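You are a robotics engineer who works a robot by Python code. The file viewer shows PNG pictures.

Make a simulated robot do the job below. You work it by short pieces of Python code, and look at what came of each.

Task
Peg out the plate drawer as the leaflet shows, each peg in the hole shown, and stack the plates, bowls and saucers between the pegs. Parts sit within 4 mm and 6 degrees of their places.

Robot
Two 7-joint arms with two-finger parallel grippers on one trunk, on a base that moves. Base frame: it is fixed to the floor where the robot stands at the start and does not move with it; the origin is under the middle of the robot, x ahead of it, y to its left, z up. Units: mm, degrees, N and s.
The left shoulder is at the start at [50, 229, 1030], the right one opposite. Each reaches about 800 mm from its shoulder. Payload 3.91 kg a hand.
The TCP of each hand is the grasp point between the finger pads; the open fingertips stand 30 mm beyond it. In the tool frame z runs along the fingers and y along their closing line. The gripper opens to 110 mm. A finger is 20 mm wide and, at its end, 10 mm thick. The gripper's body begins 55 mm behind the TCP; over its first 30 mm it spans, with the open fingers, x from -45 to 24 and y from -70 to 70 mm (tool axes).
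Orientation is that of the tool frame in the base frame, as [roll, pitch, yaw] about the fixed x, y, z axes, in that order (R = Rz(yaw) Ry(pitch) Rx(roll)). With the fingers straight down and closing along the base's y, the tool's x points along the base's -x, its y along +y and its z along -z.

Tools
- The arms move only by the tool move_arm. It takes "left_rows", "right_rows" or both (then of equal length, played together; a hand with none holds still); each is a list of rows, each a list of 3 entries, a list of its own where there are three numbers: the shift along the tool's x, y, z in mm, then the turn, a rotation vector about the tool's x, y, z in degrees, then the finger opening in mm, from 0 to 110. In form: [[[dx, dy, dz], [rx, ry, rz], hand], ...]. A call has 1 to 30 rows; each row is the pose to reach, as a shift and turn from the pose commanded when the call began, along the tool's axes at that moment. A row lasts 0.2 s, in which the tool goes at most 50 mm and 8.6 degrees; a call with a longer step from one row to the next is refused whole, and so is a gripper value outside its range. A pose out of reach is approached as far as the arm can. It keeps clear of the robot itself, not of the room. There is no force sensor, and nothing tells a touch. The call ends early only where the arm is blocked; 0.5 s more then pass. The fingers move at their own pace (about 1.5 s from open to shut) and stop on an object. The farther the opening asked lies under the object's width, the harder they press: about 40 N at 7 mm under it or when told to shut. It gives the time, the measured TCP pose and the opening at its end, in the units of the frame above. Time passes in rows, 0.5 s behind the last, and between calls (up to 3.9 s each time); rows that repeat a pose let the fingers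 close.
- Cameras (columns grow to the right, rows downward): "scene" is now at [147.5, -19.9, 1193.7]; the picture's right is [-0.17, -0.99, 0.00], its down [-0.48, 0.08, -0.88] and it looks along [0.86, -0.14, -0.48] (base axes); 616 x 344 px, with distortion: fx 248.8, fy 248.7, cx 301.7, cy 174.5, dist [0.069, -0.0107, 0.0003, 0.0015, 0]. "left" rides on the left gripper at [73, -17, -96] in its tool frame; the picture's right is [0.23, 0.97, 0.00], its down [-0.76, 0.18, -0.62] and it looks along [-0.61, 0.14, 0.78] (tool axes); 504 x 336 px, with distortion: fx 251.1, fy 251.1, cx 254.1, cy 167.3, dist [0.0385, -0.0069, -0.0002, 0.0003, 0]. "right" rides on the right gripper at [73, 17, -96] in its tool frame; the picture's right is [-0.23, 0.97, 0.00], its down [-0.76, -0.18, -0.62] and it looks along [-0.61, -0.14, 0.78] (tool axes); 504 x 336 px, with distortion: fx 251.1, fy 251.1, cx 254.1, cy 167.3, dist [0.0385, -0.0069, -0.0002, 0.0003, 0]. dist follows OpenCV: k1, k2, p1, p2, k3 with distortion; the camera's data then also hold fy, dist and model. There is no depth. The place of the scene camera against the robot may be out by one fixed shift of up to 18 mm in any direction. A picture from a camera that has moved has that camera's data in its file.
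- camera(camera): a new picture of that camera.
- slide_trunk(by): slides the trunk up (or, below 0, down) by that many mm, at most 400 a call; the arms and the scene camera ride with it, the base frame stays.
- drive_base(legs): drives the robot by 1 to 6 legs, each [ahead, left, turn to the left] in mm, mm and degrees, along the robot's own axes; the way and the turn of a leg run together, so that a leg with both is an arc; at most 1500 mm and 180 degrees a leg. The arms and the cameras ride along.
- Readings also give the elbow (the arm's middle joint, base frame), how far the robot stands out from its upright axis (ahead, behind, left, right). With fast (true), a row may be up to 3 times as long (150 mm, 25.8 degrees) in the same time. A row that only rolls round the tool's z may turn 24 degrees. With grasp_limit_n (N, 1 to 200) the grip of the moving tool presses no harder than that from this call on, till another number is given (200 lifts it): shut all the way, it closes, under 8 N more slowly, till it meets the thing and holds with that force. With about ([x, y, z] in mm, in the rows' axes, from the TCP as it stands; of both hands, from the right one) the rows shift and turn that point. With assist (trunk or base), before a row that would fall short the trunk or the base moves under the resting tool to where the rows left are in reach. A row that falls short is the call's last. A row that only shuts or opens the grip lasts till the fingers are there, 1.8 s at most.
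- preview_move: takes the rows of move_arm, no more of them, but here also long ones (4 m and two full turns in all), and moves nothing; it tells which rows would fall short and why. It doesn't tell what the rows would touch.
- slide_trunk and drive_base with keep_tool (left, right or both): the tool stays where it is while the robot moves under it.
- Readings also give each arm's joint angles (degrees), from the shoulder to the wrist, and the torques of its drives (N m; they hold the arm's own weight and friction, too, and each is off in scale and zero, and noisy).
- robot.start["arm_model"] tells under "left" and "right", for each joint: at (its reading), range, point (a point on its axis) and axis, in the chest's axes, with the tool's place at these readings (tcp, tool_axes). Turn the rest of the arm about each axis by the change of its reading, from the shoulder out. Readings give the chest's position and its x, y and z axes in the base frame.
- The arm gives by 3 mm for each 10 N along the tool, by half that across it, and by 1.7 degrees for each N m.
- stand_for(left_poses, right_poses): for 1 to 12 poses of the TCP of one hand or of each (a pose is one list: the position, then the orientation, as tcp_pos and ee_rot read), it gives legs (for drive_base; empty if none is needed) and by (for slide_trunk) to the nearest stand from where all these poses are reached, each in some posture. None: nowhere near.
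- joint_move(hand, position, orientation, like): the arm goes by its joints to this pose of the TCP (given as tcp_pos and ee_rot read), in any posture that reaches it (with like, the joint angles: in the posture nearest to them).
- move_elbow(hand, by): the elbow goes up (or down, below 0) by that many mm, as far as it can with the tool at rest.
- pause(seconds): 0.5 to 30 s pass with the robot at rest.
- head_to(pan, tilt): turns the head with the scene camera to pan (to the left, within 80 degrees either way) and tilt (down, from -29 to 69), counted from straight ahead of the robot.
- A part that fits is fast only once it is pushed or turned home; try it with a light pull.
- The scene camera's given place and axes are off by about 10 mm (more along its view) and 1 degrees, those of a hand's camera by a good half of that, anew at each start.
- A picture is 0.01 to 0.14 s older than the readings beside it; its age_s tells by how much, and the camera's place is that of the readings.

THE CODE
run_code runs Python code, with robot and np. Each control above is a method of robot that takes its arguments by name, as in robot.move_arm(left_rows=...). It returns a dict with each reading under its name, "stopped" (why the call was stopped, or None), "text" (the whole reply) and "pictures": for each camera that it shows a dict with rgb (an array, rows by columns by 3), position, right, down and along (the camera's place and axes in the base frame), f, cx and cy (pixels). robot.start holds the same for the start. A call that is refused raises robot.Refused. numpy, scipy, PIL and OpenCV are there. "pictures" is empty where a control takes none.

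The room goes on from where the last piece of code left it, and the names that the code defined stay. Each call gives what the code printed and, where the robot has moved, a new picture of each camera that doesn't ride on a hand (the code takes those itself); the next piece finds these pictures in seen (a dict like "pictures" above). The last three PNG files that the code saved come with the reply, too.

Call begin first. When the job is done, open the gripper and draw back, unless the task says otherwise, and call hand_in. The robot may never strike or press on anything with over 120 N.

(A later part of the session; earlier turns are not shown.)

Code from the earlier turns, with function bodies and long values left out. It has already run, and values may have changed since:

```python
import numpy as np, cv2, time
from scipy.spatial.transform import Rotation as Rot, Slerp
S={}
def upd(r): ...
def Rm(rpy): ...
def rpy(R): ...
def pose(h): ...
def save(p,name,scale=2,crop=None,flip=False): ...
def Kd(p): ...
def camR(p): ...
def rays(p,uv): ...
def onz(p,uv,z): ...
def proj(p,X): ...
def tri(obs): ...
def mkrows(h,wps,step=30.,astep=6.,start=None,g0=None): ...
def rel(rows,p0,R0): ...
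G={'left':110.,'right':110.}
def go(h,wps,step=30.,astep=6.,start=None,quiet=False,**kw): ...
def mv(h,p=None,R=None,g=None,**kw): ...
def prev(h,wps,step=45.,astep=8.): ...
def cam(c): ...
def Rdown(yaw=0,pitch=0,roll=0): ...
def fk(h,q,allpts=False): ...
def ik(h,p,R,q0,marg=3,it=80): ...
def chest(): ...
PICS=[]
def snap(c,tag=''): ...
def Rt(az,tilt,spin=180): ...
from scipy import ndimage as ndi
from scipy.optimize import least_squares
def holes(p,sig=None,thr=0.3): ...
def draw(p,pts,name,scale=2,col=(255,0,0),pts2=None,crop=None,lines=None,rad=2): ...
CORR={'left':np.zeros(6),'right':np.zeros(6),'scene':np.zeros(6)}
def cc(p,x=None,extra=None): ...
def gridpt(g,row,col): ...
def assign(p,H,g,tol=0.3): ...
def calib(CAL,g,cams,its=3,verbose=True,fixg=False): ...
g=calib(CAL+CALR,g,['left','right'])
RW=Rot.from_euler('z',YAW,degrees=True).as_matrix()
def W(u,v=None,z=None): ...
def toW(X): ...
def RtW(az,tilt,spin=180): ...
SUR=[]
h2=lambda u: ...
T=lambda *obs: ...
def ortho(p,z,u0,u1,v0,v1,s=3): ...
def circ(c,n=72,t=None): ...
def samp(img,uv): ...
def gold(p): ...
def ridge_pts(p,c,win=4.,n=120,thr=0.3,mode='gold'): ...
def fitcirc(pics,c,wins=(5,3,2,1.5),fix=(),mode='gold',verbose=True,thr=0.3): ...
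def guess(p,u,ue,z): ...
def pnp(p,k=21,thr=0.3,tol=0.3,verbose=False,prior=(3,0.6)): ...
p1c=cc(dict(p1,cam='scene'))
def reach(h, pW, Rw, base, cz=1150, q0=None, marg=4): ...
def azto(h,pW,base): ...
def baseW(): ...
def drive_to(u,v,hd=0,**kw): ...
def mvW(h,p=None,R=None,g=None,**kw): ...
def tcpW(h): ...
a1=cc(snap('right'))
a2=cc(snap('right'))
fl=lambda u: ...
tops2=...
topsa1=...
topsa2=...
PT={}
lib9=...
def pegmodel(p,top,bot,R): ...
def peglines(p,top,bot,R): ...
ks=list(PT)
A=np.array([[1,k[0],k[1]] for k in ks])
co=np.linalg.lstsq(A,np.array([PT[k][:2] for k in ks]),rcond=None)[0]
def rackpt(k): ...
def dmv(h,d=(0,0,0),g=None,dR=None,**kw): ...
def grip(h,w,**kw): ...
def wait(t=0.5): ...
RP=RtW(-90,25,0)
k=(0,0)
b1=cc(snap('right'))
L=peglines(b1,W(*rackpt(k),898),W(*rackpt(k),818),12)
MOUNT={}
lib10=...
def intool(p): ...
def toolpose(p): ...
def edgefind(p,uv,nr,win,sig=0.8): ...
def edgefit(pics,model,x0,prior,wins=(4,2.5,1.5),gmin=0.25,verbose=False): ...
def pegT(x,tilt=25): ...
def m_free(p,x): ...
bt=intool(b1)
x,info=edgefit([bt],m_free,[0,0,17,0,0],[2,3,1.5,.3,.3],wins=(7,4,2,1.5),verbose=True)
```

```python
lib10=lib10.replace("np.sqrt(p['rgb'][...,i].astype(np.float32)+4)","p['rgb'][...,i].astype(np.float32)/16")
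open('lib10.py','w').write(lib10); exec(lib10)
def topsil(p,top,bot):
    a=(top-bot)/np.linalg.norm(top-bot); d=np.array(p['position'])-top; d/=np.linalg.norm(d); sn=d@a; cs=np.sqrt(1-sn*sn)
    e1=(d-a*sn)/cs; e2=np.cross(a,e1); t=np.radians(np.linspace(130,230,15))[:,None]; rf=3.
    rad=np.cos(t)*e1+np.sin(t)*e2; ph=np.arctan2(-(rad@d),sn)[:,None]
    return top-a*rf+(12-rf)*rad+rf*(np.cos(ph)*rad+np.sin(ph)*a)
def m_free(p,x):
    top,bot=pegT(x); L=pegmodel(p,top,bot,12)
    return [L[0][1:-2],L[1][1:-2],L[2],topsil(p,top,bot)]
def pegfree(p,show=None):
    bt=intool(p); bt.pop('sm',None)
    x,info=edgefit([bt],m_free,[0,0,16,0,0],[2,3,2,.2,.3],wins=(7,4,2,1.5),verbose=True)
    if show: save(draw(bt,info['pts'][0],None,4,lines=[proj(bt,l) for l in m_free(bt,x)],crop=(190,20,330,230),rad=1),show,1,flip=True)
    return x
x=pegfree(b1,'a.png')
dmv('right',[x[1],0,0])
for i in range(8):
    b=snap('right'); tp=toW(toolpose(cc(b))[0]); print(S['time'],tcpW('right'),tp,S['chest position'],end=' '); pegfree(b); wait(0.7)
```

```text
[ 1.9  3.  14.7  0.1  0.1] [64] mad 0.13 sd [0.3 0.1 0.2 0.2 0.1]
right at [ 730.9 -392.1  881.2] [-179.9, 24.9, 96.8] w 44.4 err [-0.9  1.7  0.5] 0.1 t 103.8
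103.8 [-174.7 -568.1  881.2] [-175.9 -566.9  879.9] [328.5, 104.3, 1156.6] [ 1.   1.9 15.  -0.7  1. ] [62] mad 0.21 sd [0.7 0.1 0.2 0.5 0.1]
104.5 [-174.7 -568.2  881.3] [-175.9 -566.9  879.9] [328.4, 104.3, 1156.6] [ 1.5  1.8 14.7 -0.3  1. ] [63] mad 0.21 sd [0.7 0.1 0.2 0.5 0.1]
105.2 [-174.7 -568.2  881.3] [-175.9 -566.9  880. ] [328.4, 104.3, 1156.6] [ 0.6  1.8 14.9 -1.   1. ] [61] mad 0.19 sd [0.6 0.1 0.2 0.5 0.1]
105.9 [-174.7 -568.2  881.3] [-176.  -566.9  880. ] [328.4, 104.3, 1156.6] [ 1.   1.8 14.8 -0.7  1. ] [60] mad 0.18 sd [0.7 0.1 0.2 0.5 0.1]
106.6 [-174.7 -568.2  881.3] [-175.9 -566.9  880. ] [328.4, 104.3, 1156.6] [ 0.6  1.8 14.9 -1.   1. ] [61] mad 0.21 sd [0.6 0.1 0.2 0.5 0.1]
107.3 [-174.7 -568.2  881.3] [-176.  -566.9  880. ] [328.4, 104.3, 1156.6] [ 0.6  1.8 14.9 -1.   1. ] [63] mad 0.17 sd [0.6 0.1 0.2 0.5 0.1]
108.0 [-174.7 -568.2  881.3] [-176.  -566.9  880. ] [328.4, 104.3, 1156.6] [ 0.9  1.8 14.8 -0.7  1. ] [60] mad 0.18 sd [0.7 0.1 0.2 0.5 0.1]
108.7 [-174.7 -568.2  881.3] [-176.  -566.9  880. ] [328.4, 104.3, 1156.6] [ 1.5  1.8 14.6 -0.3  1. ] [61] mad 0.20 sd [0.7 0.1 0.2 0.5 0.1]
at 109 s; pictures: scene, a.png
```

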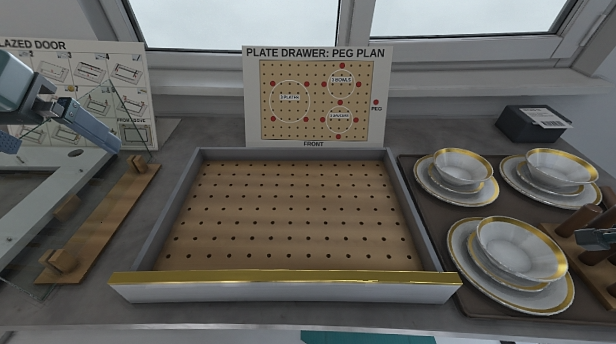

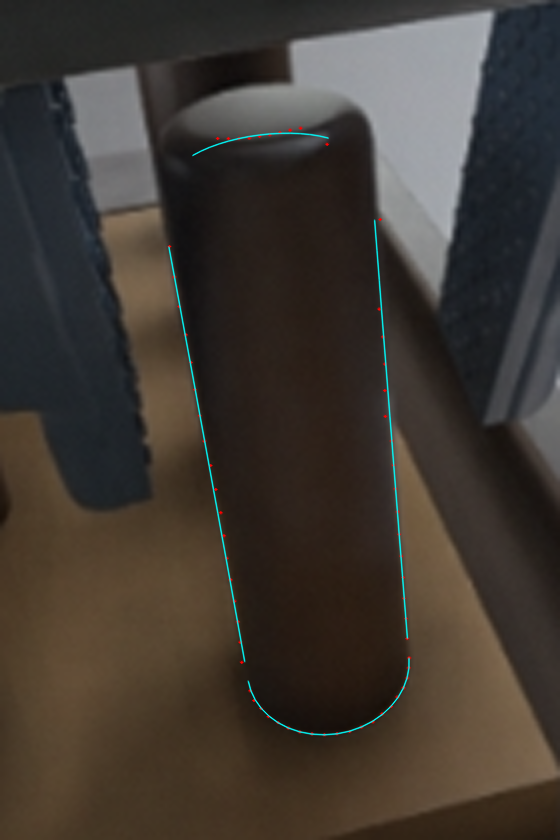

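```python
PL=82.
def pegT(x,tilt=25):
    t=np.radians(tilt); up=np.array([-np.sin(t),0,-np.cos(t)]); fw=np.array([-np.cos(t),0,np.sin(t)]); y=np.array([0,1.,0])
    ax=up+fw*np.tan(np.radians(x[3]))+y*np.tan(np.radians(x[4])); ax/=np.linalg.norm(ax)
    c=fw*x[0]+y*x[1]; return c+ax*x[2], c+ax*(x[2]-(x[5] if len(x)>5 else PL))
ims=[]
for p,c0 in ((b1,3),(b,0)):
    bt=intool(p); bt.pop('sm',None)
    x,info=edgefit([bt],m_free,[0.5,c0,18,0,0,83],[2,3,2,.2,.3,3],wins=(4,2,1.5),verbose=True)
    bt['rgb']=(255*(bt['rgb']/255.)**0.6).astype(np.uint8)
    ims.append(draw(bt,info['pts'][0],None,4,lines=[proj(bt,l) for l in m_free(bt,x)],crop=(190,20,330,230),rad=1))
save(np.hstack(ims),'a.png',1,flip=True)
```

```text
[ 2.   3.  15.8  0.   0.2 81.5] [59] mad 0.12 sd [0.4 0.1 0.2 0.2 0.1 0.4]
[ 1.1  1.9 15.6 -0.1  1.1 80.2] [55] mad 0.24 sd [0.5 0.1 0.2 0.3 0.1 0.6]
at 109 s; pictures: a.png
```

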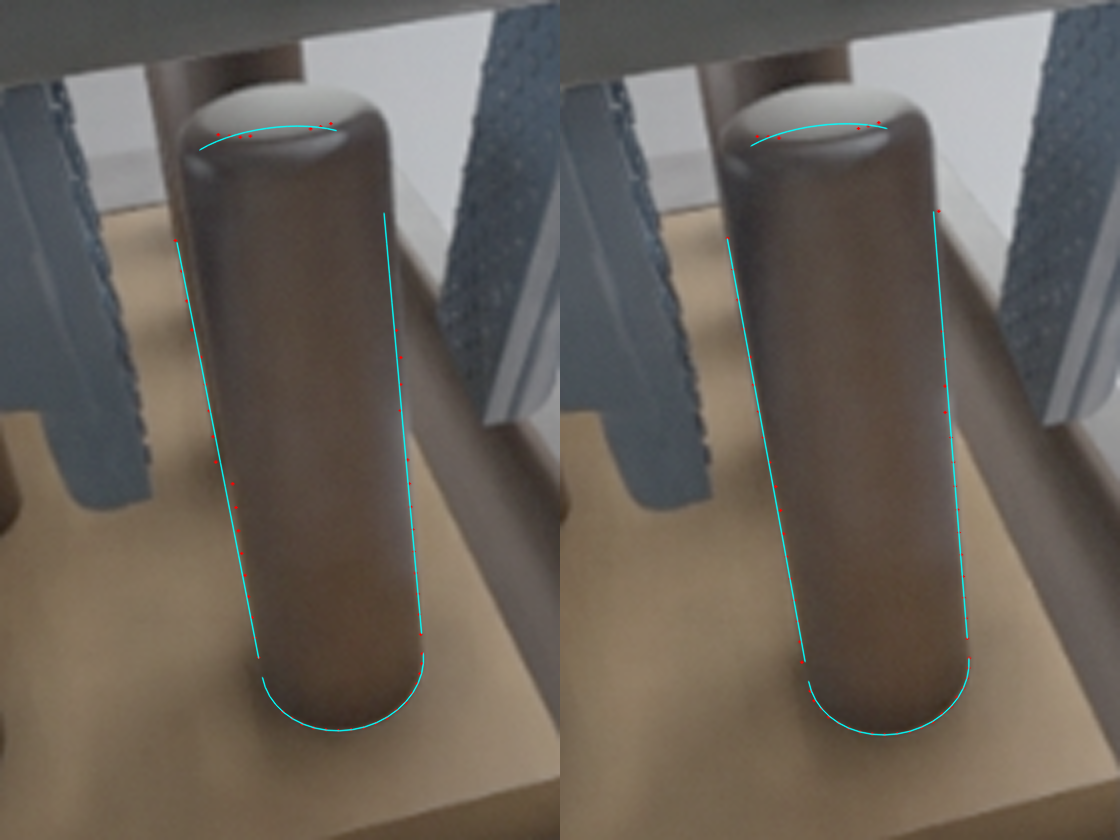

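```python
ims=[]
for p,c0 in ((b1,3),(b,.5)):
    bt=intool(p); bt.pop('sm',None)
    x,info=edgefit([bt],m_free,[1.5,c0,20,0,0,85],[2,3,2,.2,.1,3],wins=(2.5,2,1.5),verbose=True)
    bt['rgb']=(255*(bt['rgb']/255.)**0.6).astype(np.uint8)
    ims.append(draw(bt,info['pts'][0],None,4,lines=[proj(bt,l) for l in m_free(bt,x)],crop=(190,20,330,230),rad=1))
save(np.hstack(ims),'a.png',1,flip=True)
for p in (a1,a2,SUR[1],SUR[2],SUR[3]): p.pop('sm',None)
for k in [(2,1),(2,2),(1,0),(1,1)]:
    def m(p,x):
        top,bot=W(x[0],x[1],x[2]),W(x[0],x[1],x[3]); L=pegmodel(p,top,bot,x[4]); return [L[0][1:-2],L[1][1:-2],L[2],topsil(p,top,bot)]
    x,info=edgefit([a1,a2,SUR[2],SUR[3],cc(b1)],m,[*rackpt(k),899,816,12],[2,2,3,3,.5],wins=(2.5,2,1.5),verbose=True)
```

```text
[ 1.9  3.  20.7  0.   0.1 86.3] [69] mad 0.16 sd [0.4 0.1 0.1 0.2 0.1 0.4]
[ 2.5  0.7 20.3 -0.   0.  86.6] [59] mad 0.16 sd [0.5 0.1 0.2 0.2 0.1 0.5]
[ -55.4 -620.5  900.2  814.9   11.6] [56, 71, 70, 59, 5] mad 0.36 sd [0.1 0.1 0.1 0.1 0.1]
[ -56.4 -670.4  899.9  815.1   11.6] [51, 61, 72, 52, 20] mad 0.33 sd [0.1 0.1 0.2 0.2 0. ]
[-114.6 -570.5  898.7  819.1   11.8] [45, 39, 61, 13, 40] mad 0.32 sd [0.1 0.1 0.1 0.2 0. ]
[-115.5 -620.   899.5  814.5   11.8] [44, 52, 49, 14, 12] mad 0.23 sd [0.1 0.2 0.1 0.3 0.1]
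at 109 s; pictures: a.png
```

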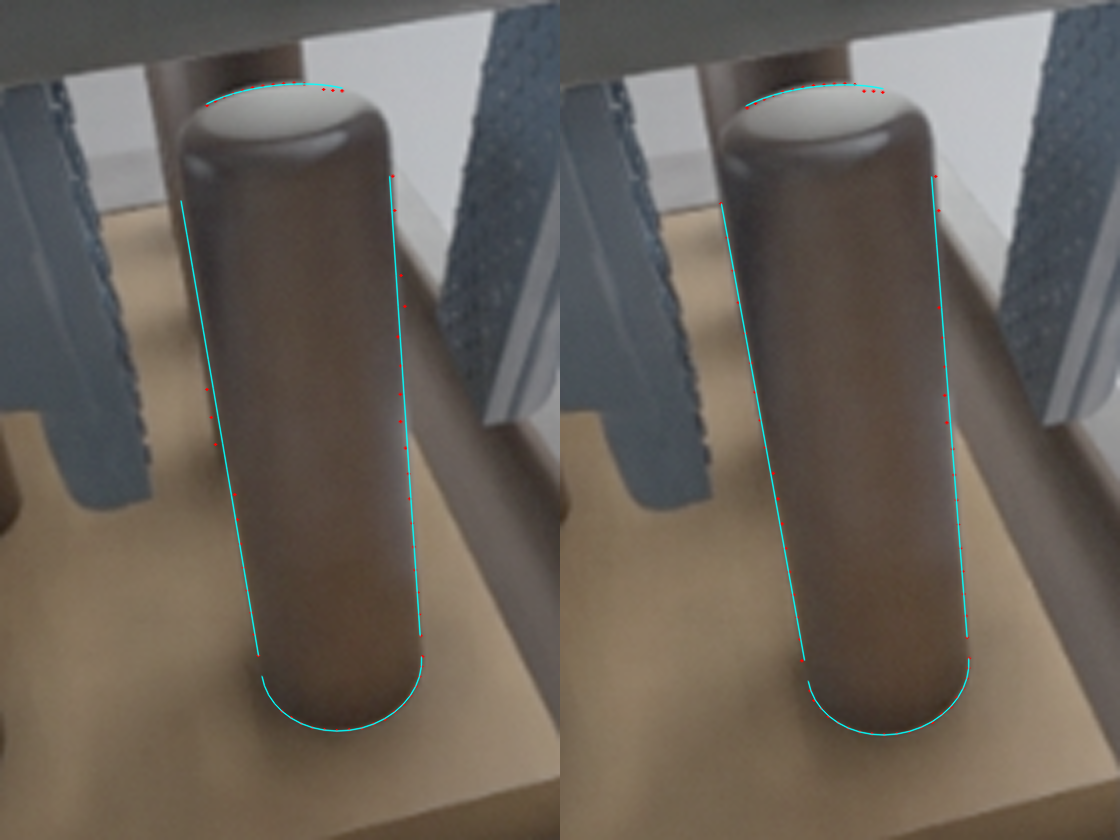

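```python
PL=85.; PR=11.8
dmv('right',[0.6,0,0],quiet=True)
print(grip('right',10), tcpW('right'))
c1=snap('right')
dmv('right',[0,0,20],step=5)
c2=snap('right')
save(np.hstack([c1['rgb'][:260,120:420],c2['rgb'][:260,120:420]]),'a.png',2.5,flip=True)
print(S['right_joint torques'])
```

```text
22.7 [-172.3 -568.3  880.3]
right at [ 732.1 -392.6  900.5] [-179.9, 25.0, 96.3] w 22.7 err [-1.2 -0.6  0.2] 0.0 t 111.9
[6.56, -3.64, 5.61, 0.61, -0.3, 0.24, 0.05]
at 112 s; pictures: scene, a.png
```

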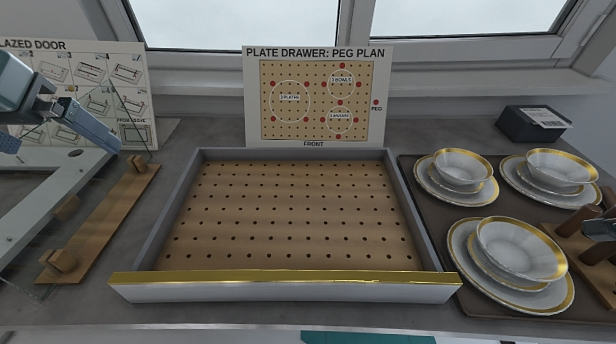

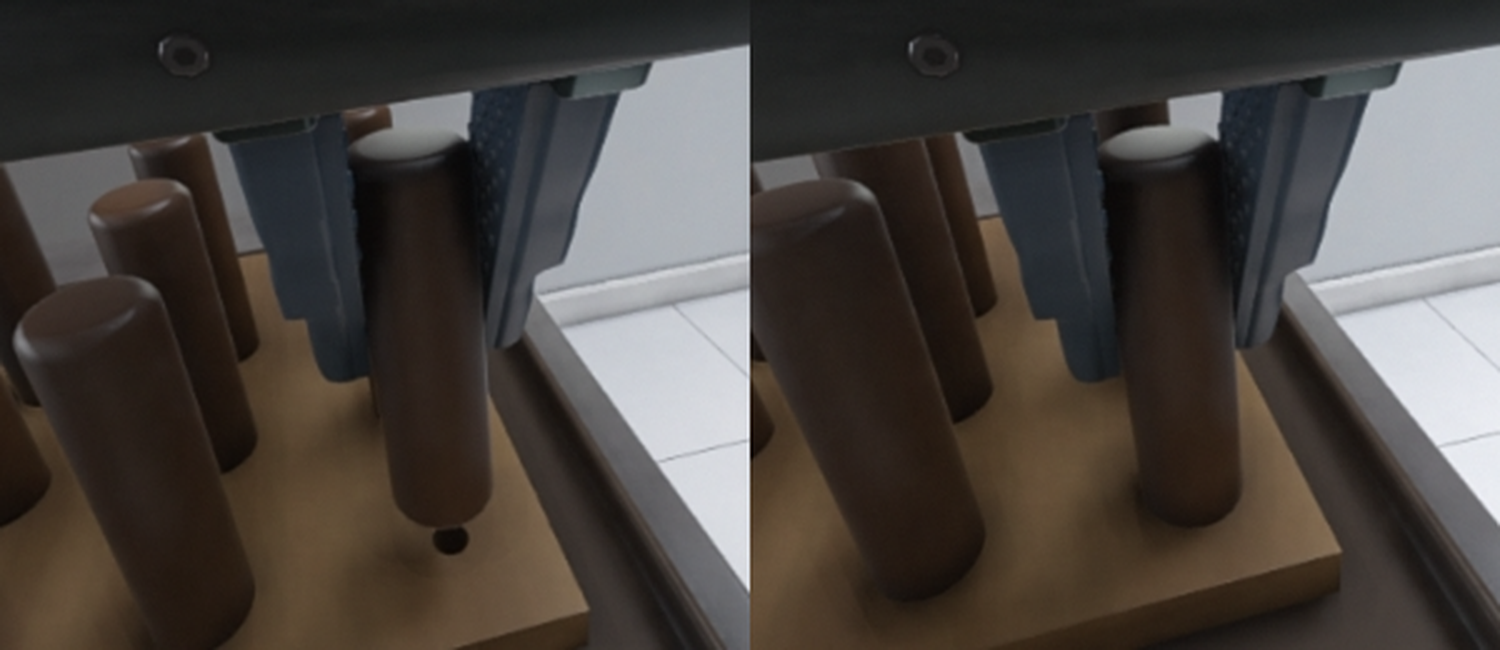

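```python
print('glass near bottom',toW(onz(p1c,h2((131,446)),803)),'far bottom',toW(onz(p1c,h2((277,286)),803)))
print('glass front edge pt', [toW(onz(p1c,h2((0,287)),z)).round() for z in (950,1000,1040)])
dmv('right',[0,0,115],step=30)
go('right',[(W(-130,-350,1020),RtW(-40,25,0),None),(W(-20,-120,1000),RtW(10,25,0),None),(W(-20,-120,915),RtW(10,25,0),None)],astep=7)
print(S['right_joint angles'],toW(S['right_elbow']))
print(prev('left',[(W(-90,110,960),RtW(-70,60,180),None)]))
d1=pnp(cc(snap('right')),31,verbose=True); save(d1,'a.png',2,flip=True)
```

```text
glass near bottom [[-182.5  434.4  803. ]] far bottom [[238.7 428.  803. ]]
glass front edge pt [array([[-18., 604., 950.]]), array([[-119.,  499., 1000.]]), array([[-200.,  415., 1040.]])]
right at [ 734.2 -391.3 1016.3] [-179.9, 24.9, 96.3] w 22.7 err [2.1 1.3 0.8] 0.1 t 113.1
right at [828.2  69.6 913.6] [-179.8, 25.1, -163.2] w 22.7 err [-4.2 -1.4 -1.4] 0.21 t 117.5
[95.8, 32.2, -109.7, 108.3, -115.9, 64.2, -105.3] [-194.3 -403.6 1174.7]
every row is in reach
pnp right 32 med 0.09 [ 1.2  0.9  1.4 -0.1 -0.1 -0. ]
at 118 s; pictures: scene, a.png
```

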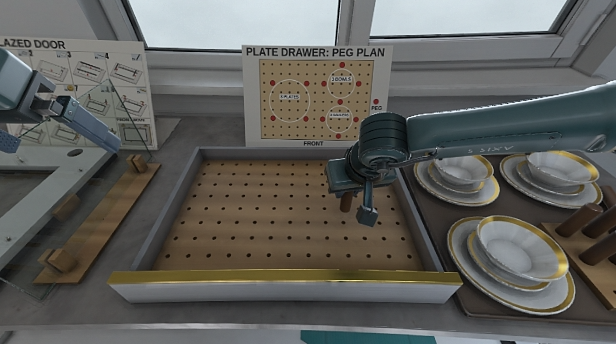

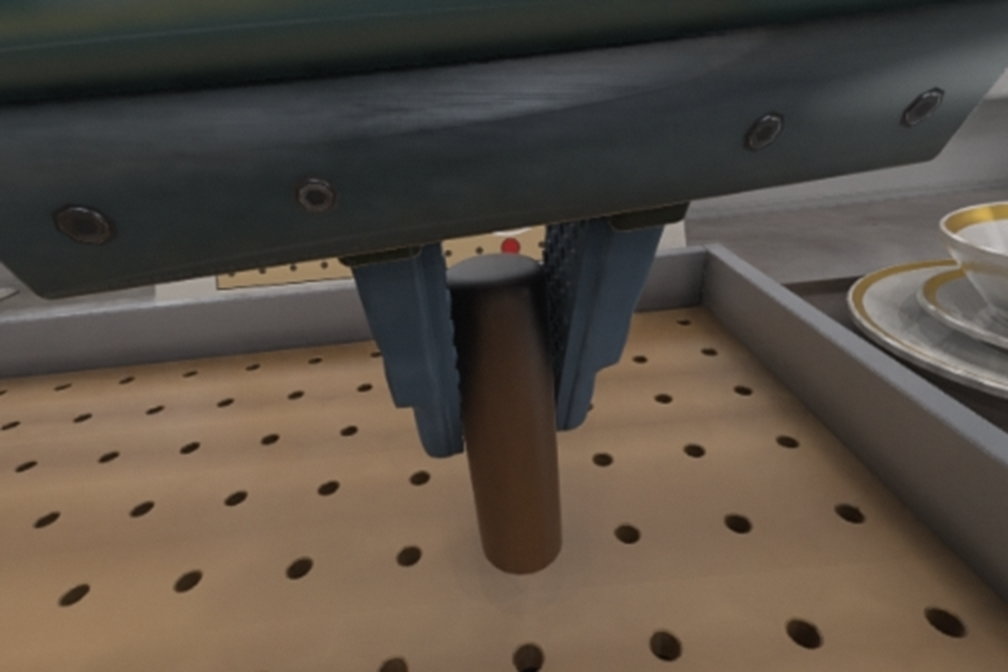

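```python
def skel(h,q=None):
    c,C=chest(); p,R,pts,_=fk(h,S[h+'_joint angles'] if q is None else q,True)
    return toW(c+np.vstack([pts[1],pts[3],pts[5],p])@C.T)
def glassgap(h='left',q=None):
    s=skel(h,q); P=np.vstack([a+(b-a)*np.linspace(0,1,20)[:,None] for a,b in zip(s[:-1],s[1:])])
    Q=np.c_[P[:,0].clip(-190,240),np.full(len(P),428),P[:,2].clip(800,1040)]
    return np.linalg.norm(P-Q,axis=1).min().round()
for P,R in [([-120,110,1040],RtW(-35,40,180)),([-80,90,980],RtW(-55,52,180)),([-60,70,935],RtW(-62,60,180))]:
    mvW('left',P,R); print(skel('left').round(),glassgap())
    if glassgap()<120: break
e1=pnp(cc(snap('left')),25,verbose=True); save(e1,'a.png',2)
```

```text
left at [ 709.5  287.3 1041.7] [-179.6, -40.0, -28.7] w 110.0 err [ 3.2 -0.5  1.7] 0.33 t 119.4
[[-467.  201. 1159.]
 [-306.  467. 1160.]
 [-218.  180. 1186.]
 [-118.  111. 1040.]] 161.0
left at [747.6 274.8 979. ] [179.9, -52.0, -48.0] w 110.0 err [-0.8  2.2 -1. ] 0.25 t 120.6
[[-467.  200. 1156.]
 [-318.  472. 1129.]
 [-166.  215. 1096.]
 [ -80.   92.  979.]] 117.0
pnp left 61 med 0.09 [-0.  -0.5  0.  -0.1  0.2  0.1]
at 121 s; pictures: scene, a.png
```

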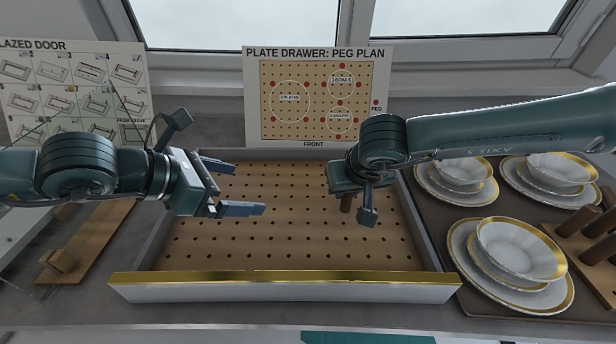

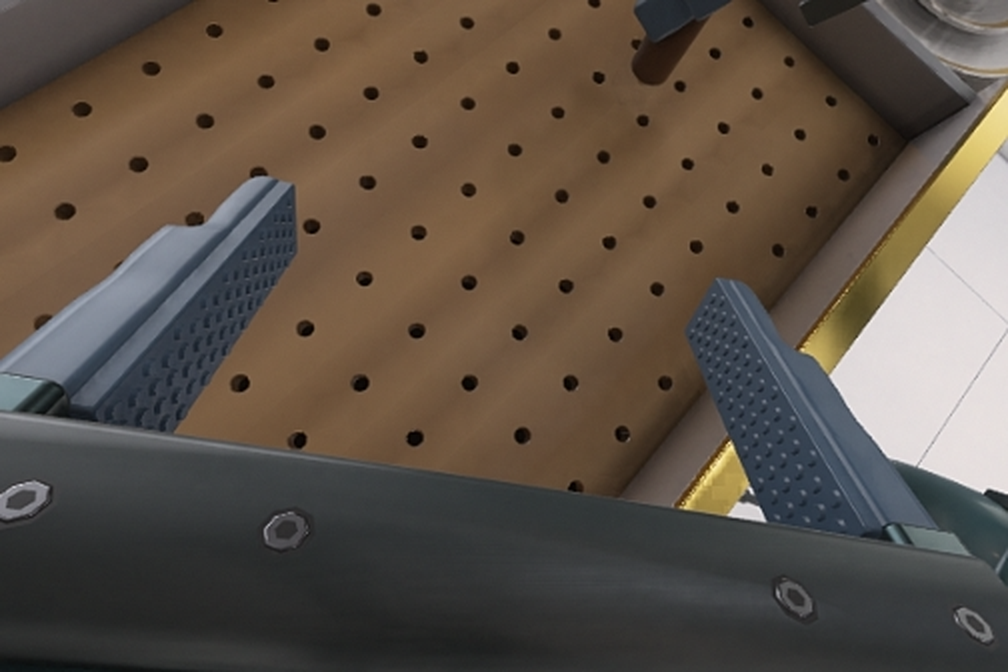

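```python
r=upd(robot.move_elbow(hand='left',by=90)); print(skel('left').round(),glassgap())
mvW('left',[-60,40,950],RtW(-55,68,180)); print(skel('left').round(),glassgap())
e1=pnp(cc(snap('left')),25,verbose=True); d1=pnp(cc(snap('right')),31,verbose=True)
def m_held(p,x,lo=1,hi=10):
    top,bot=pegT(x); L=pegmodel(p,top,bot,PR)
    return [L[0][lo:hi],L[1][lo:hi],L[2],topsil(p,top,bot)]
def relcam(e,d):
    """picture e expressed in the tool frame of picture d"""
    t,R=toolpose(d); q=dict(e); q['position']=R.T@(e['position']-t); q['right'],q['down'],q['along']=(R.T@camR(e)).T; q.pop('sm',None); return q
dt=intool(d1); dt.pop('sm',None)
x1,info=edgefit([dt],m_held,[0.5,0,20.3,0,0],[1,1,2,.4,.4],wins=(4,2,1.5),verbose=True)
save(draw(dt,info['pts'][0],None,4,lines=[proj(dt,l) for l in m_held(dt,x1)],crop=(190,20,330,230),rad=1),'a.png',1,flip=True)
et=relcam(e1,d1); top,bot=pegT(x1); u=proj(et,bot)[0].astype(int); print(u)
cr=(max(0,u[0]-50),max(0,u[1]-70),min(504,u[0]+60),u[1]+40)
save(draw(et,proj(et,bot+(bot-top)/85*12),None,7,lines=peglines(et,top,bot,PR),crop=cr,rad=2),'b.png',1)
save(e1,'c.png',2)
```

```text
[[-467.  201. 1156.]
 [-299.  455. 1217.]
 [-166.  215. 1096.]
 [ -80.   92.  979.]] 155.0
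left at [774.  224.9 951. ] [-179.6, -68.3, -48.7] w 110.0 err [-0.1 -0.3  1. ] 0.34 t 123.1
[[-467.  201. 1157.]
 [-291.  448. 1088.]
 [-161.  185. 1020.]
 [ -60.   41.  950.]] 89.0
<string>:23: RuntimeWarning: invalid value encountered in scalar divide
pnp left 54 med 0.10 [-0.2 -0.4 -0.4 -0.1  0.1  0. ]
pnp right 31 med 0.08 [ 1.4  0.9  1.3 -0.1 -0.1 -0.1]
[ 0.7 -0.2 20.9 -0.5  0. ] [54] mad 0.07 sd [0.6 0.2 0.2 0.5 0.2]
[302 101]
at 123 s; pictures: scene, a.png, b.png, c.png
```

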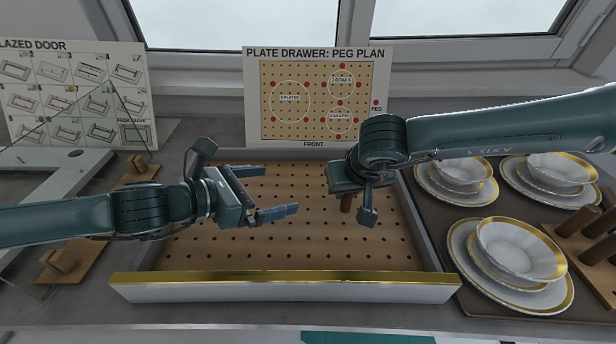

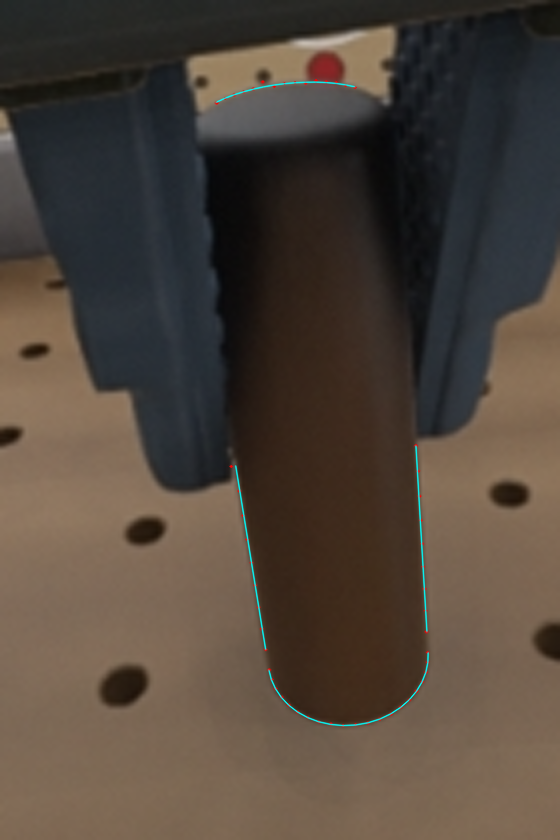

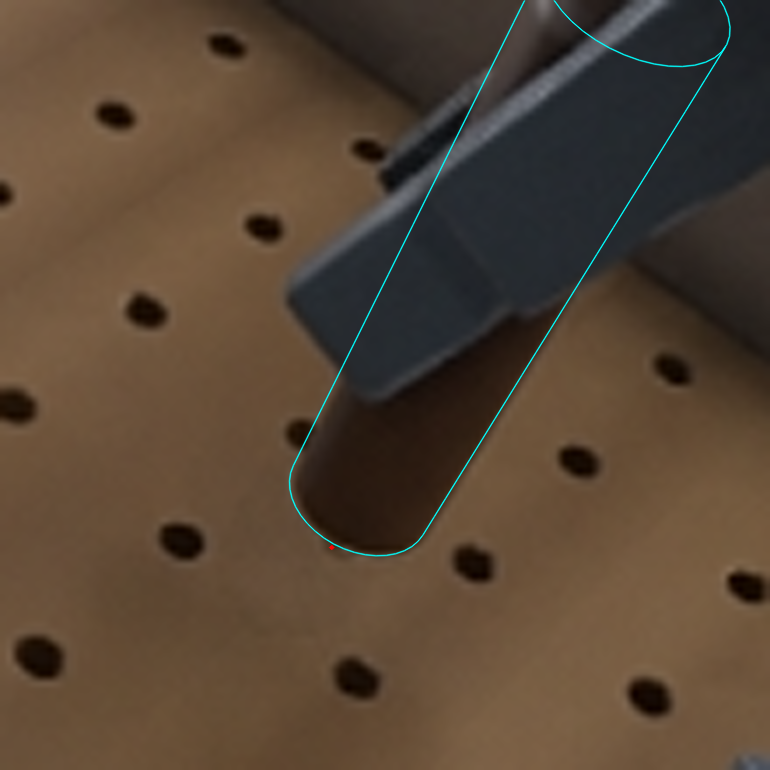

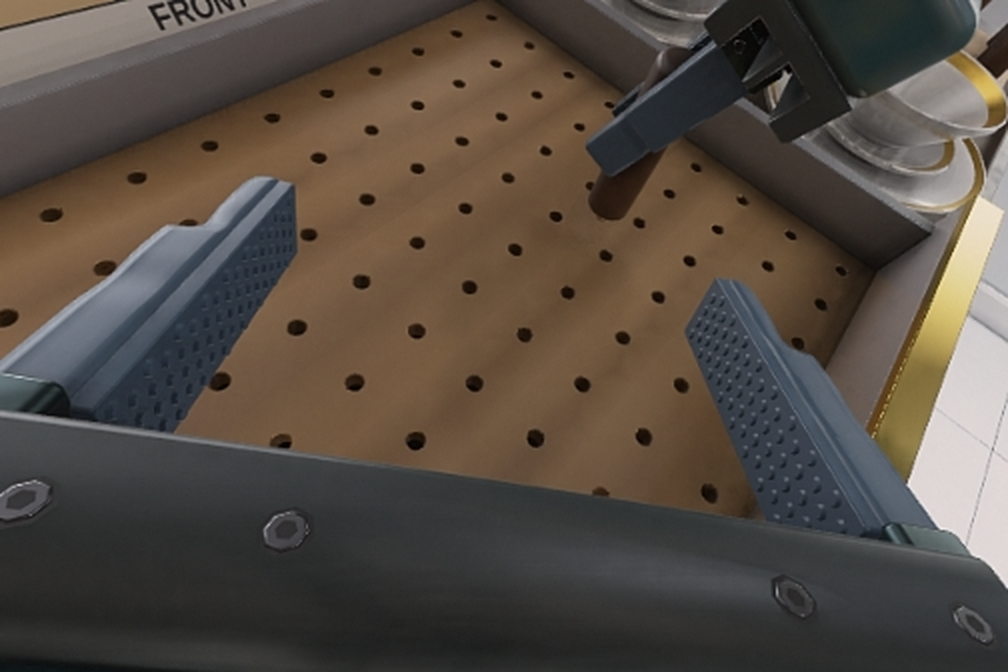

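```python
def m_both(p,x):
    top,bot=pegT(x); L=pegmodel(p,top,bot,PR)
    return m_held(p,x) if p['cam']=='right' else [L[0][1:6],L[1][1:6],L[2]]
x2,info=edgefit([dt,et],m_both,x1,[1,1,2,.6,.6],wins=(2,1.5),verbose=True)
print(pegT(x1)[1],pegT(x2)[1])
go('left',[(W(-80,60,1030),RtW(-45,55,180),None),(W(-180,150,1110),RtW(-10,30,180),None)]); print(skel('left').round(),glassgap())
PIN=12.
def hole(rc): return np.array([(4-rc[0])*40.,(6-rc[1])*40.,g[2]])
def look(h='right',x=None,verbose=True):
    d=pnp(cc(snap(h)),31); t,R=toolpose(d)
    top,bot=pegT(x); ax=(top-bot)/PL
    tip=toW(t+R@(bot-ax*PIN)); axW=RW.T@R@ax
    if verbose: print('tip',tip.round(2),'lean',np.degrees(axW[:2]).round(2),'holes',d.get('nh'),np.round(d.get('med',9),2))
    return d,tip,axW
XP=x2; rc=(0,9); Hh=hole(rc)
dmv('right',[0,0,30],quiet=True)
mvW('right',[Hh[0],Hh[1],Hh[2]+PIN+PL-XP[2]+20],RtW(12,25,0))
d,tip,axW=look('right',XP); save(d,'a.png',2,flip=True)
print(S['right_joint angles'])
```

```text
[-0.8  0.1 21.4 -1.6  0.2] [54, 28] mad 0.10 sd [0.4 0.1 0.1 0.3 0.2]
[26.  -0.2 58.6] [26.  -0.2 58. ]
left at [ 641.3  320.6 1109.2] [180.0, -29.8, -3.3] w 110.0 err [-0.8  0.1 -0.8] 0.2 t 125.8
[[-467.  200. 1163.]
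 [-312.  461. 1228.]
 [-273.  167. 1274.]
 [-181.  151. 1108.]] 226.0
right at [1007.3   91.4  916.7] [180.0, 25.1, -161.4] w 22.7 err [-3.9 -0.5  2.2] 0.13 t 128.3
tip [ 157.8 -119.9  839. ] lean [-1.9 -0. ] holes 8 0.15
[87.6, 12.8, -102.5, 52.7, -97.5, 56.5, -147.1]
at 128 s; pictures: scene, a.png
```

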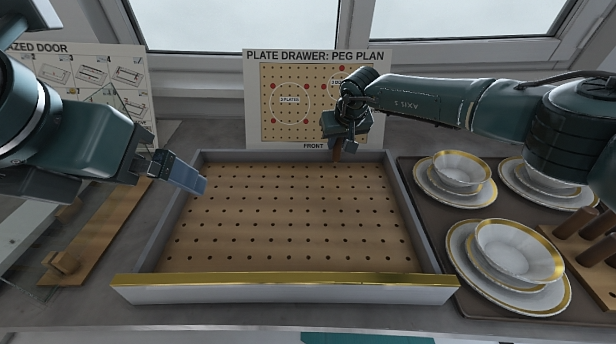

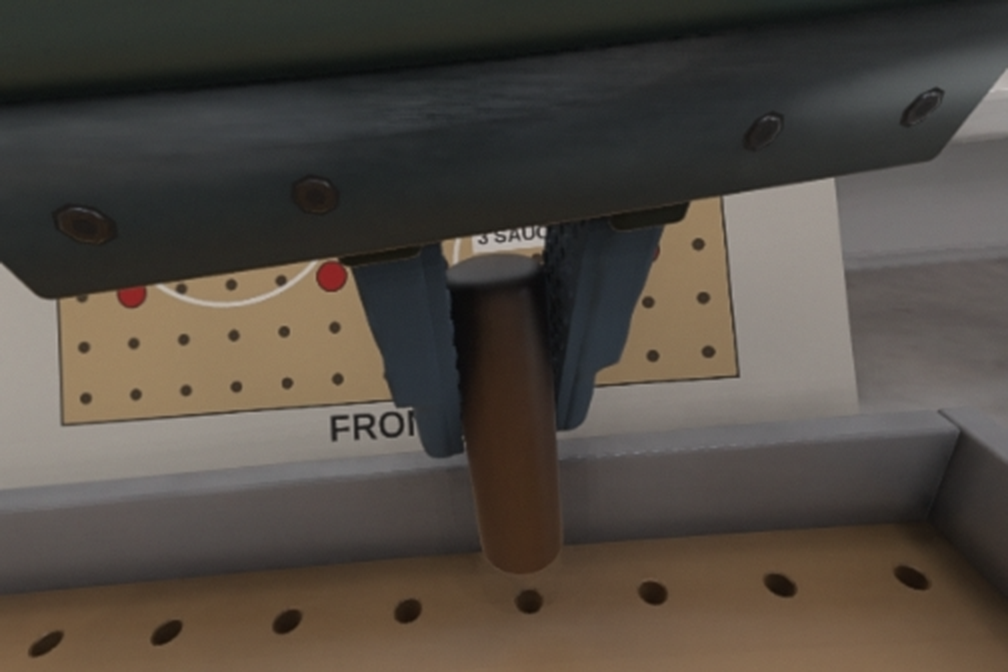

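```python
XP=x1
def look(h='right',x=None,verbose=True):
    d=pnp(cc(snap(h)),31,prior=(2,0.15)); t,R=toolpose(d)
    top,bot=pegT(x); ax=(top-bot)/PL
    tip=toW(t+R@(bot-ax*PIN)); axW=RW.T@R@ax
    if verbose: print('tip',tip.round(2),'lean',np.degrees(axW[:2]).round(2),'holes',d.get('nh'),np.round(d.get('med',9),2))
    return d,tip,axW
def onu(p,uv,u):
    o=toW(p['position']); v=rays(p,uv)[0]@RW; return o+v*(u-o[0])/v[0]
mvW('right',None,RtW(0,25,0))
d,tip,axW=look('right',XP)
dmv('right',Hh+[0,0,5]-tip,step=10)
d,tip,axW=look('right',XP); save(d,'a.png',2,flip=True)
dmv('right',Hh+[0,0,4]-tip,step=10)
d,tip,axW=look('right',XP)
print(S['right_joint angles'],S['right_joint torques'])
```

```text
right at [1010.8   93.2  915. ] [179.8, 25.1, -173.5] w 22.7 err [ 3.5  1.8 -1.7] 0.23 t 129.2
tip [ 159.8 -118.1  839.2] lean [-0.5 -0.1] holes 6 0.11
right at [1010.7   90.   899.3] [179.7, 25.2, -173.2] w 22.7 err [-0.5 -1.4 -0.4] 0.37 t 130.0
tip [ 159.7 -121.7  822.5] lean [-0.6 -0. ] holes 7 0.14
right at [1011.9   93.3  899.1] [179.9, 25.0, -173.4] w 22.7 err [ 1.1  1.6 -0.6] 0.39 t 130.5
tip [ 160.8 -119.9  822.7] lean [-0.6 -0.1] holes 6 0.19
[86.6, 9.3, -104.7, 48.9, -100.8, 57.7, -133.6] [18.52, -0.64, 4.41, -0.81, -0.26, -0.22, 0.08]
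at 131 s; pictures: scene, a.png
```

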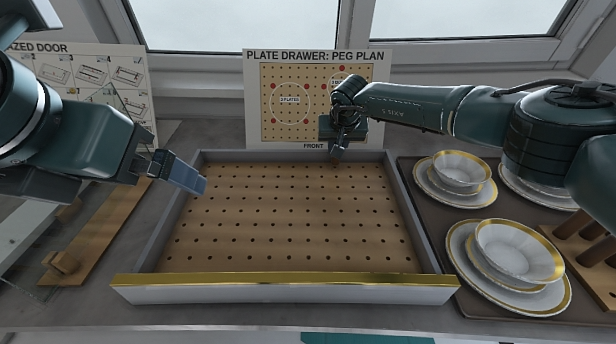

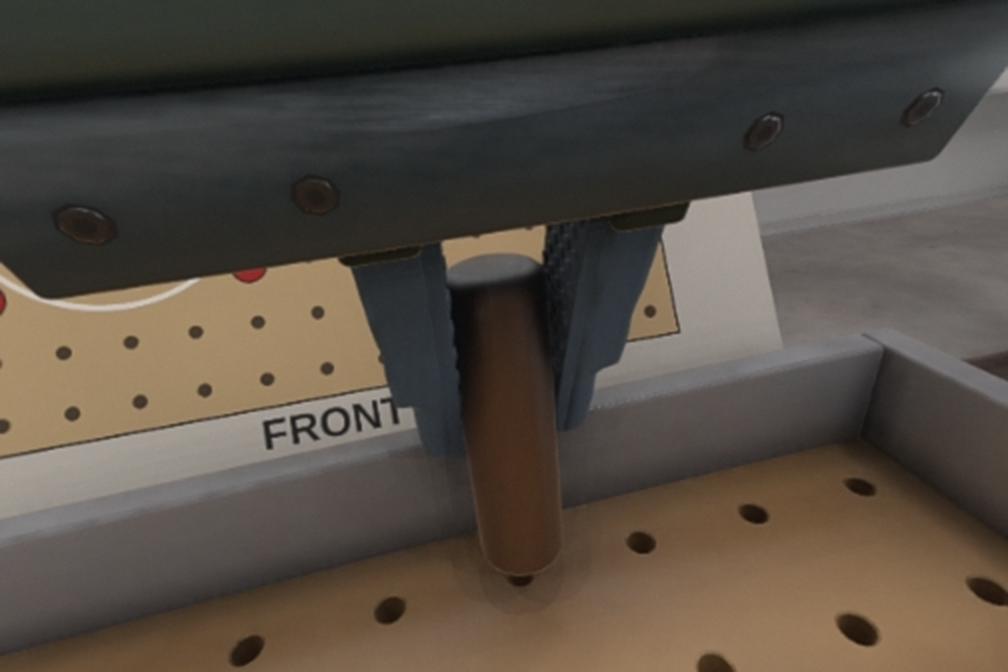

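```python
save(d,'a.png',2,flip=True)
dd=PICS[-2]; dd=pnp(cc(dd),31,prior=(2,.15))
print('wall foot',toW(onz(dd,h2(fl((700,470))),g[2])),toW(onz(dd,h2(fl((200,603))),g[2])),'wall top',onu(dd,h2(fl((700,385))),180),onu(dd,h2(fl((200,490))),180))
for z in (2.5,1.5,1.5):
    dmv('right',Hh+[0,0,z]-tip,step=10,quiet=True)
    d,tip,axW=look('right',XP); print(tcpW('right'),S['chest position'],S['right_joint torques'])
```

```text
wall foot [[ 183.  -195.2  818.9]] [[180.5 -21.9 818.9]] wall top [ 180.  -189.9  859.5] [180.  -36.5 861.7]
tip [ 160.4 -119.8  822. ] lean [-0.8  0. ] holes 7 0.17
[ 160.8 -119.3  898.4] [328.4, 103.4, 1162.9] [18.18, -1.02, 4.5, -1.21, -0.16, -0.31, 0.0]
tip [ 160.3 -118.7  819.8] lean [-0.6 -0. ] holes 7 0.18
[ 160.9 -117.6  895.9] [328.5, 103.5, 1162.9] [18.79, -0.93, 4.04, -1.12, -0.38, -0.33, 0.11]
tip [ 159.6 -120.7  820.8] lean [-0.7 -0. ] holes 6 0.12
[ 160.4 -121.4  897.8] [328.4, 103.4, 1162.9] [19.33, -0.32, 4.59, -1.01, -0.18, -0.25, 0.01]
at 132 s; pictures: scene, a.png
```

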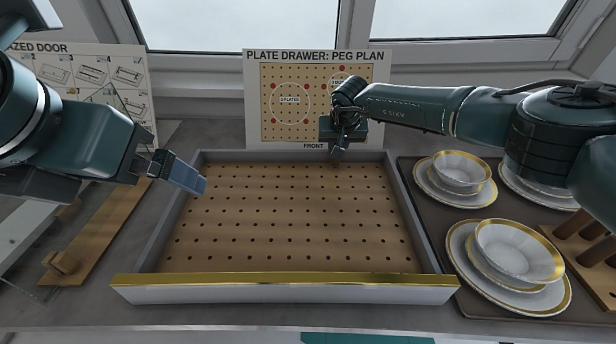

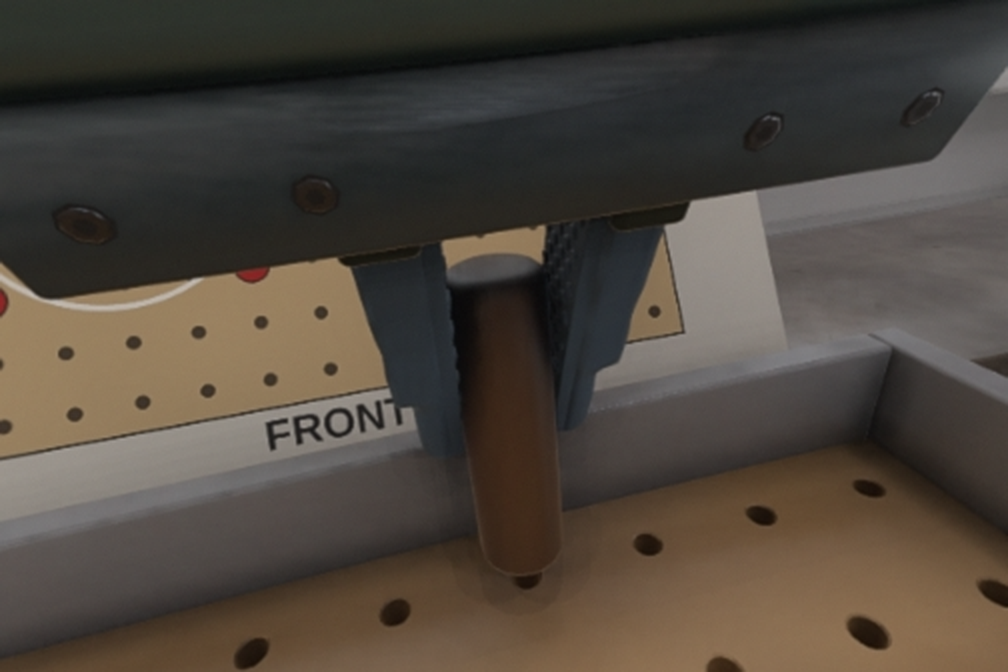

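```python
dmv('right',(Hh-tip)*[0.7,0.7,0]+[0,0,-5.5],step=1.5,quiet=True)
d,tip,axW=look('right',XP); print(tcpW('right'),S['right_joint torques'])
dt=intool(d); x,info=edgefit([dt],m_held,XP,[1,1,2,.4,.4],wins=(3,2,1.5),verbose=True)
save(d,'a.png',2,flip=True)
```

```text
tip [ 160.7 -119.8  816.6] lean [-0.8 -0. ] holes 6 0.15
[ 159.9 -120.3  892.7] [17.1, -0.72, 3.48, -0.44, -0.12, -0.15, 0.1]
[ 1.1  0.1 20.8 -0.5 -0.1] [51] mad 0.23 sd [0.5 0.2 0.1 0.4 0.2]
at 133 s; pictures: scene, a.png
```

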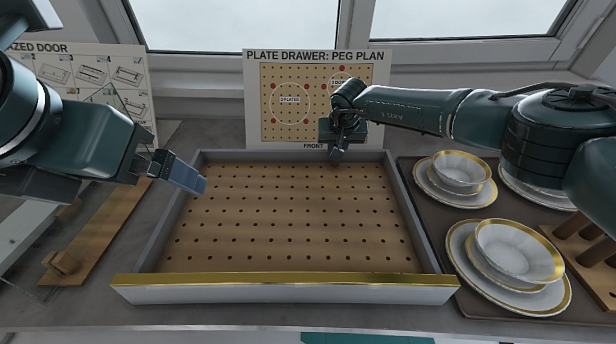

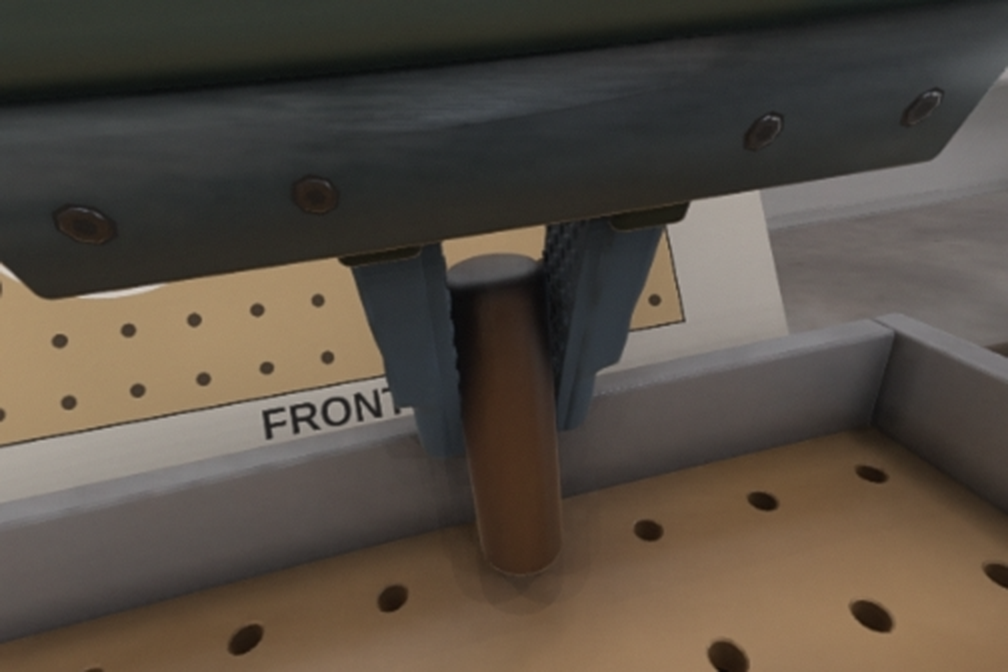

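```python
for i in range(2):
    z0=tip[2]
    dmv('right',[0,0,-3],step=1.5,quiet=True)
    d,tip,axW=look('right',XP); print(tcpW('right'),S['right_joint torques'])
    dt=intool(d); x,info=edgefit([dt],m_held,XP,[1,1,2,.4,.4],wins=(3,2,1.5),verbose=True)
    if z0-tip[2]<1.5: break
save(d,'a.png',2,flip=True)
```

```text
tip [ 160.7 -120.1  812.4] lean [-0.9 -0.1] holes 6 0.09
[ 160.3 -120.3  889.5] [16.66, -1.39, 3.86, -0.26, 0.15, 0.12, 0.03]
[ 0.7 -0.2 20.9 -0.7 -0.2] [51] mad 0.29 sd [0.5 0.2 0.2 0.4 0.2]
tip [ 160.8 -120.3  810.1] lean [-0.9 -0.1] holes 7 0.1
[ 160.1 -120.8  888.1] [16.56, -1.18, 3.89, -0.47, 0.18, 0.17, 0.01]
[ 0.3 -0.2 21.  -0.9 -0. ] [53] mad 0.21 sd [0.7 0.2 0.2 0.6 0.2]
at 134 s; pictures: scene, a.png
```

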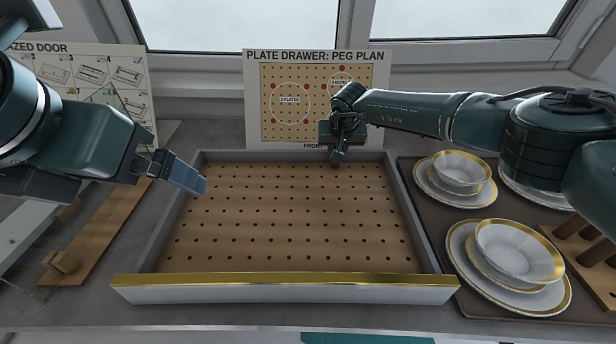

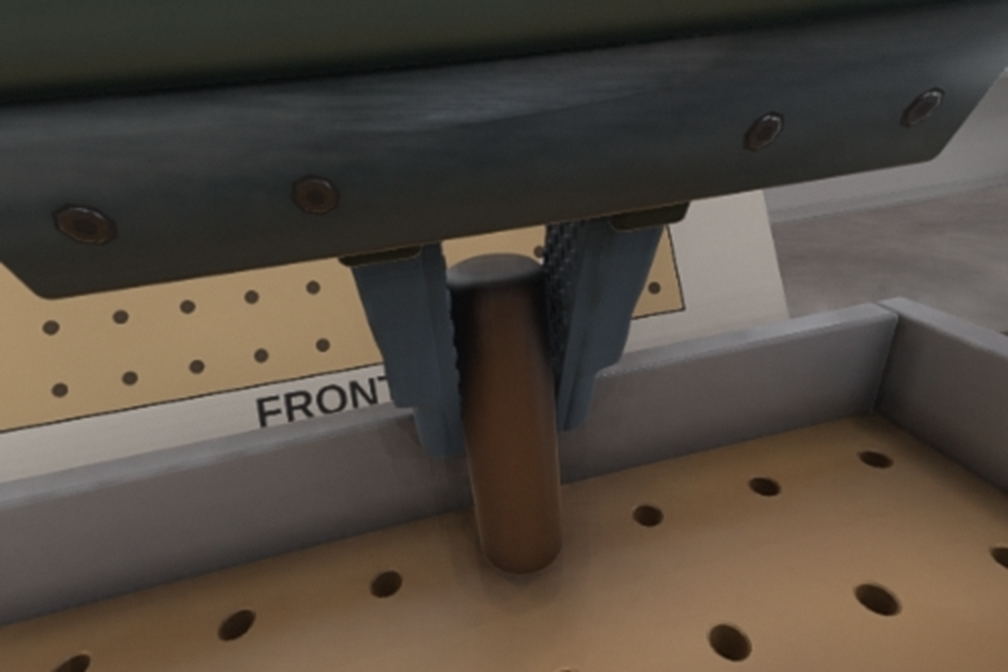

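```python
grip('right',36)
dmv('right',[-2,0,8],step=5,quiet=True)
def pegW(d,rc,verbose=True,z0=0.5):
    """fit a standing peg in hole rc: returns du,dv,gap,leans"""
    Hh=hole(rc)
    def m(p,x):
        bot=W(Hh+x[:3]); ax=RW@np.array([np.tan(np.radians(x[3])),np.tan(np.radians(x[4])),1]); ax/=np.linalg.norm(ax); top=bot+ax*PL
        L=pegmodel(p,top,bot,PR); return [L[0][1:10],L[1][1:10],L[2],topsil(p,top,bot)]
    x,info=edgefit(d if isinstance(d,list) else [d],m,[0,0,z0,0,0],[.3,.3,3,.5,.5],wins=(6,3,1.5),verbose=verbose)
    return x,m,info
d=pnp(cc(snap('right')),31,prior=(2,.15),verbose=True)
x,m,info=pegW(d,rc,z0=2)
save(draw(d,info['pts'][0],None,4,lines=[proj(d,l) for l in m(d,x)],crop=(170,10,350,230),rad=1),'a.png',1,flip=True)
```

```text
pnp right 7 med 0.10 [ 0.   0.2  1.5 -0.1 -0.  -0.1]
[-0.3 -0.   2.2 -4.6  0.5] [52] mad 0.17 sd [0.3 0.1 0.5 0.8 0.2]
at 136 s; pictures: scene, a.png
```

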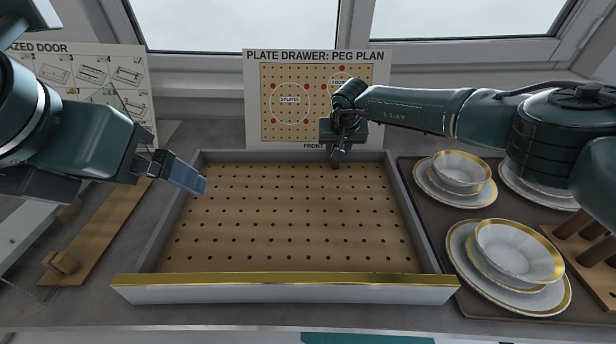

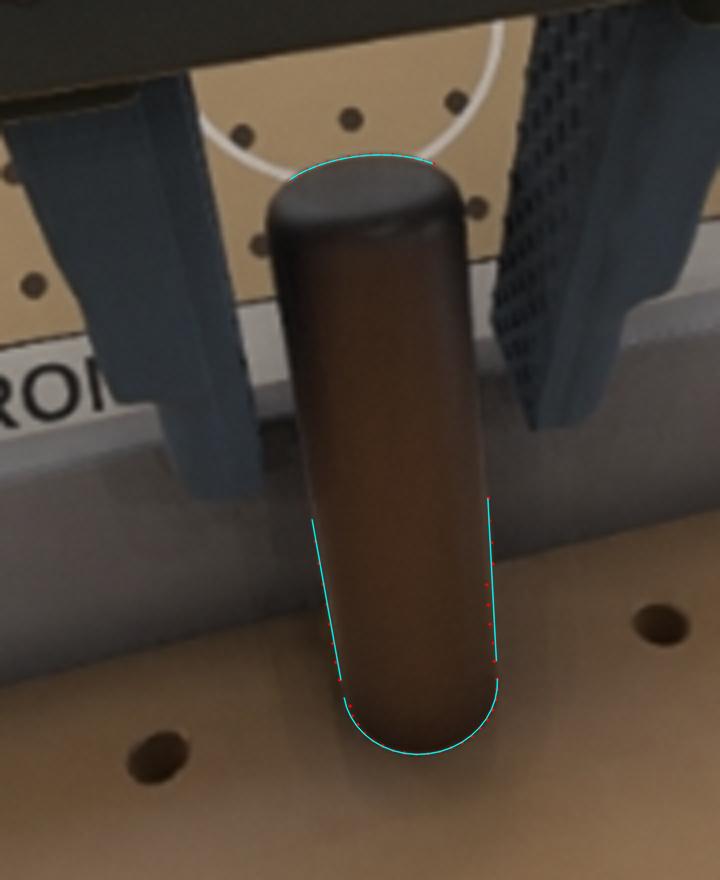

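```python
dA=d
dmv('right',[-20,0,50],g=70,quiet=True)
mvW('right',[90,-150,950],RtW(35,35,0),110)
dB=pnp(cc(snap('right')),31,prior=(2,.15),verbose=True)
mvW('right',[110,-130,1000],RtW(20,35,100),110,astep=8)
mvW('right',[150,-110,990],RtW(20,40,180),110,astep=8)
dC=pnp(cc(snap('right')),21,prior=(2,.15),verbose=True)
x,m,info=pegW([dA,dB,dC],rc,z0=1)
ims=[]
for p,pts in zip([dA,dB,dC],info['pts']):
    u=proj(p,W(Hh+[0,0,42]))[0].astype(int); x0=int(np.clip(u[0]-50,0,404)); y0=int(np.clip(u[1]-90,0,156))
    ims.append(draw(p,pts,None,4,lines=[proj(p,l) for l in m(p,x)],crop=(x0,y0,x0+100,y0+180),rad=1))
save(np.hstack(ims),'a.png',1)
```

```text
right at [944.6  55.5 949.7] [-179.8, 35.0, -138.3] w 109.7 err [-0.6  1.5 -0.3] 0.19 t 138.6
pnp right 25 med 0.15 [-0.6  0.9  1.5 -0.  -0.1 -0. ]
right at [ 960.9   76.1 1000.1] [145.8, -5.9, 108.1] w 109.7 err [-1.8 -0.1  0.1] 0.54 t 142.0
right at [1000.7  101.   988.8] [179.7, -40.3, 27.2] w 109.7 err [ 0.6  0.3 -1.2] 0.5 t 144.5
pnp right 27 med 0.09 [-0.3 -1.4 -0.  -0.   0.1 -0.1]
[ 1.  -0.1 -0.3 -0.4 -0.2] [51, 51, 52] mad 0.20 sd [0.1 0.1 0.1 0.1 0.1]
at 144 s; pictures: scene, a.png
```

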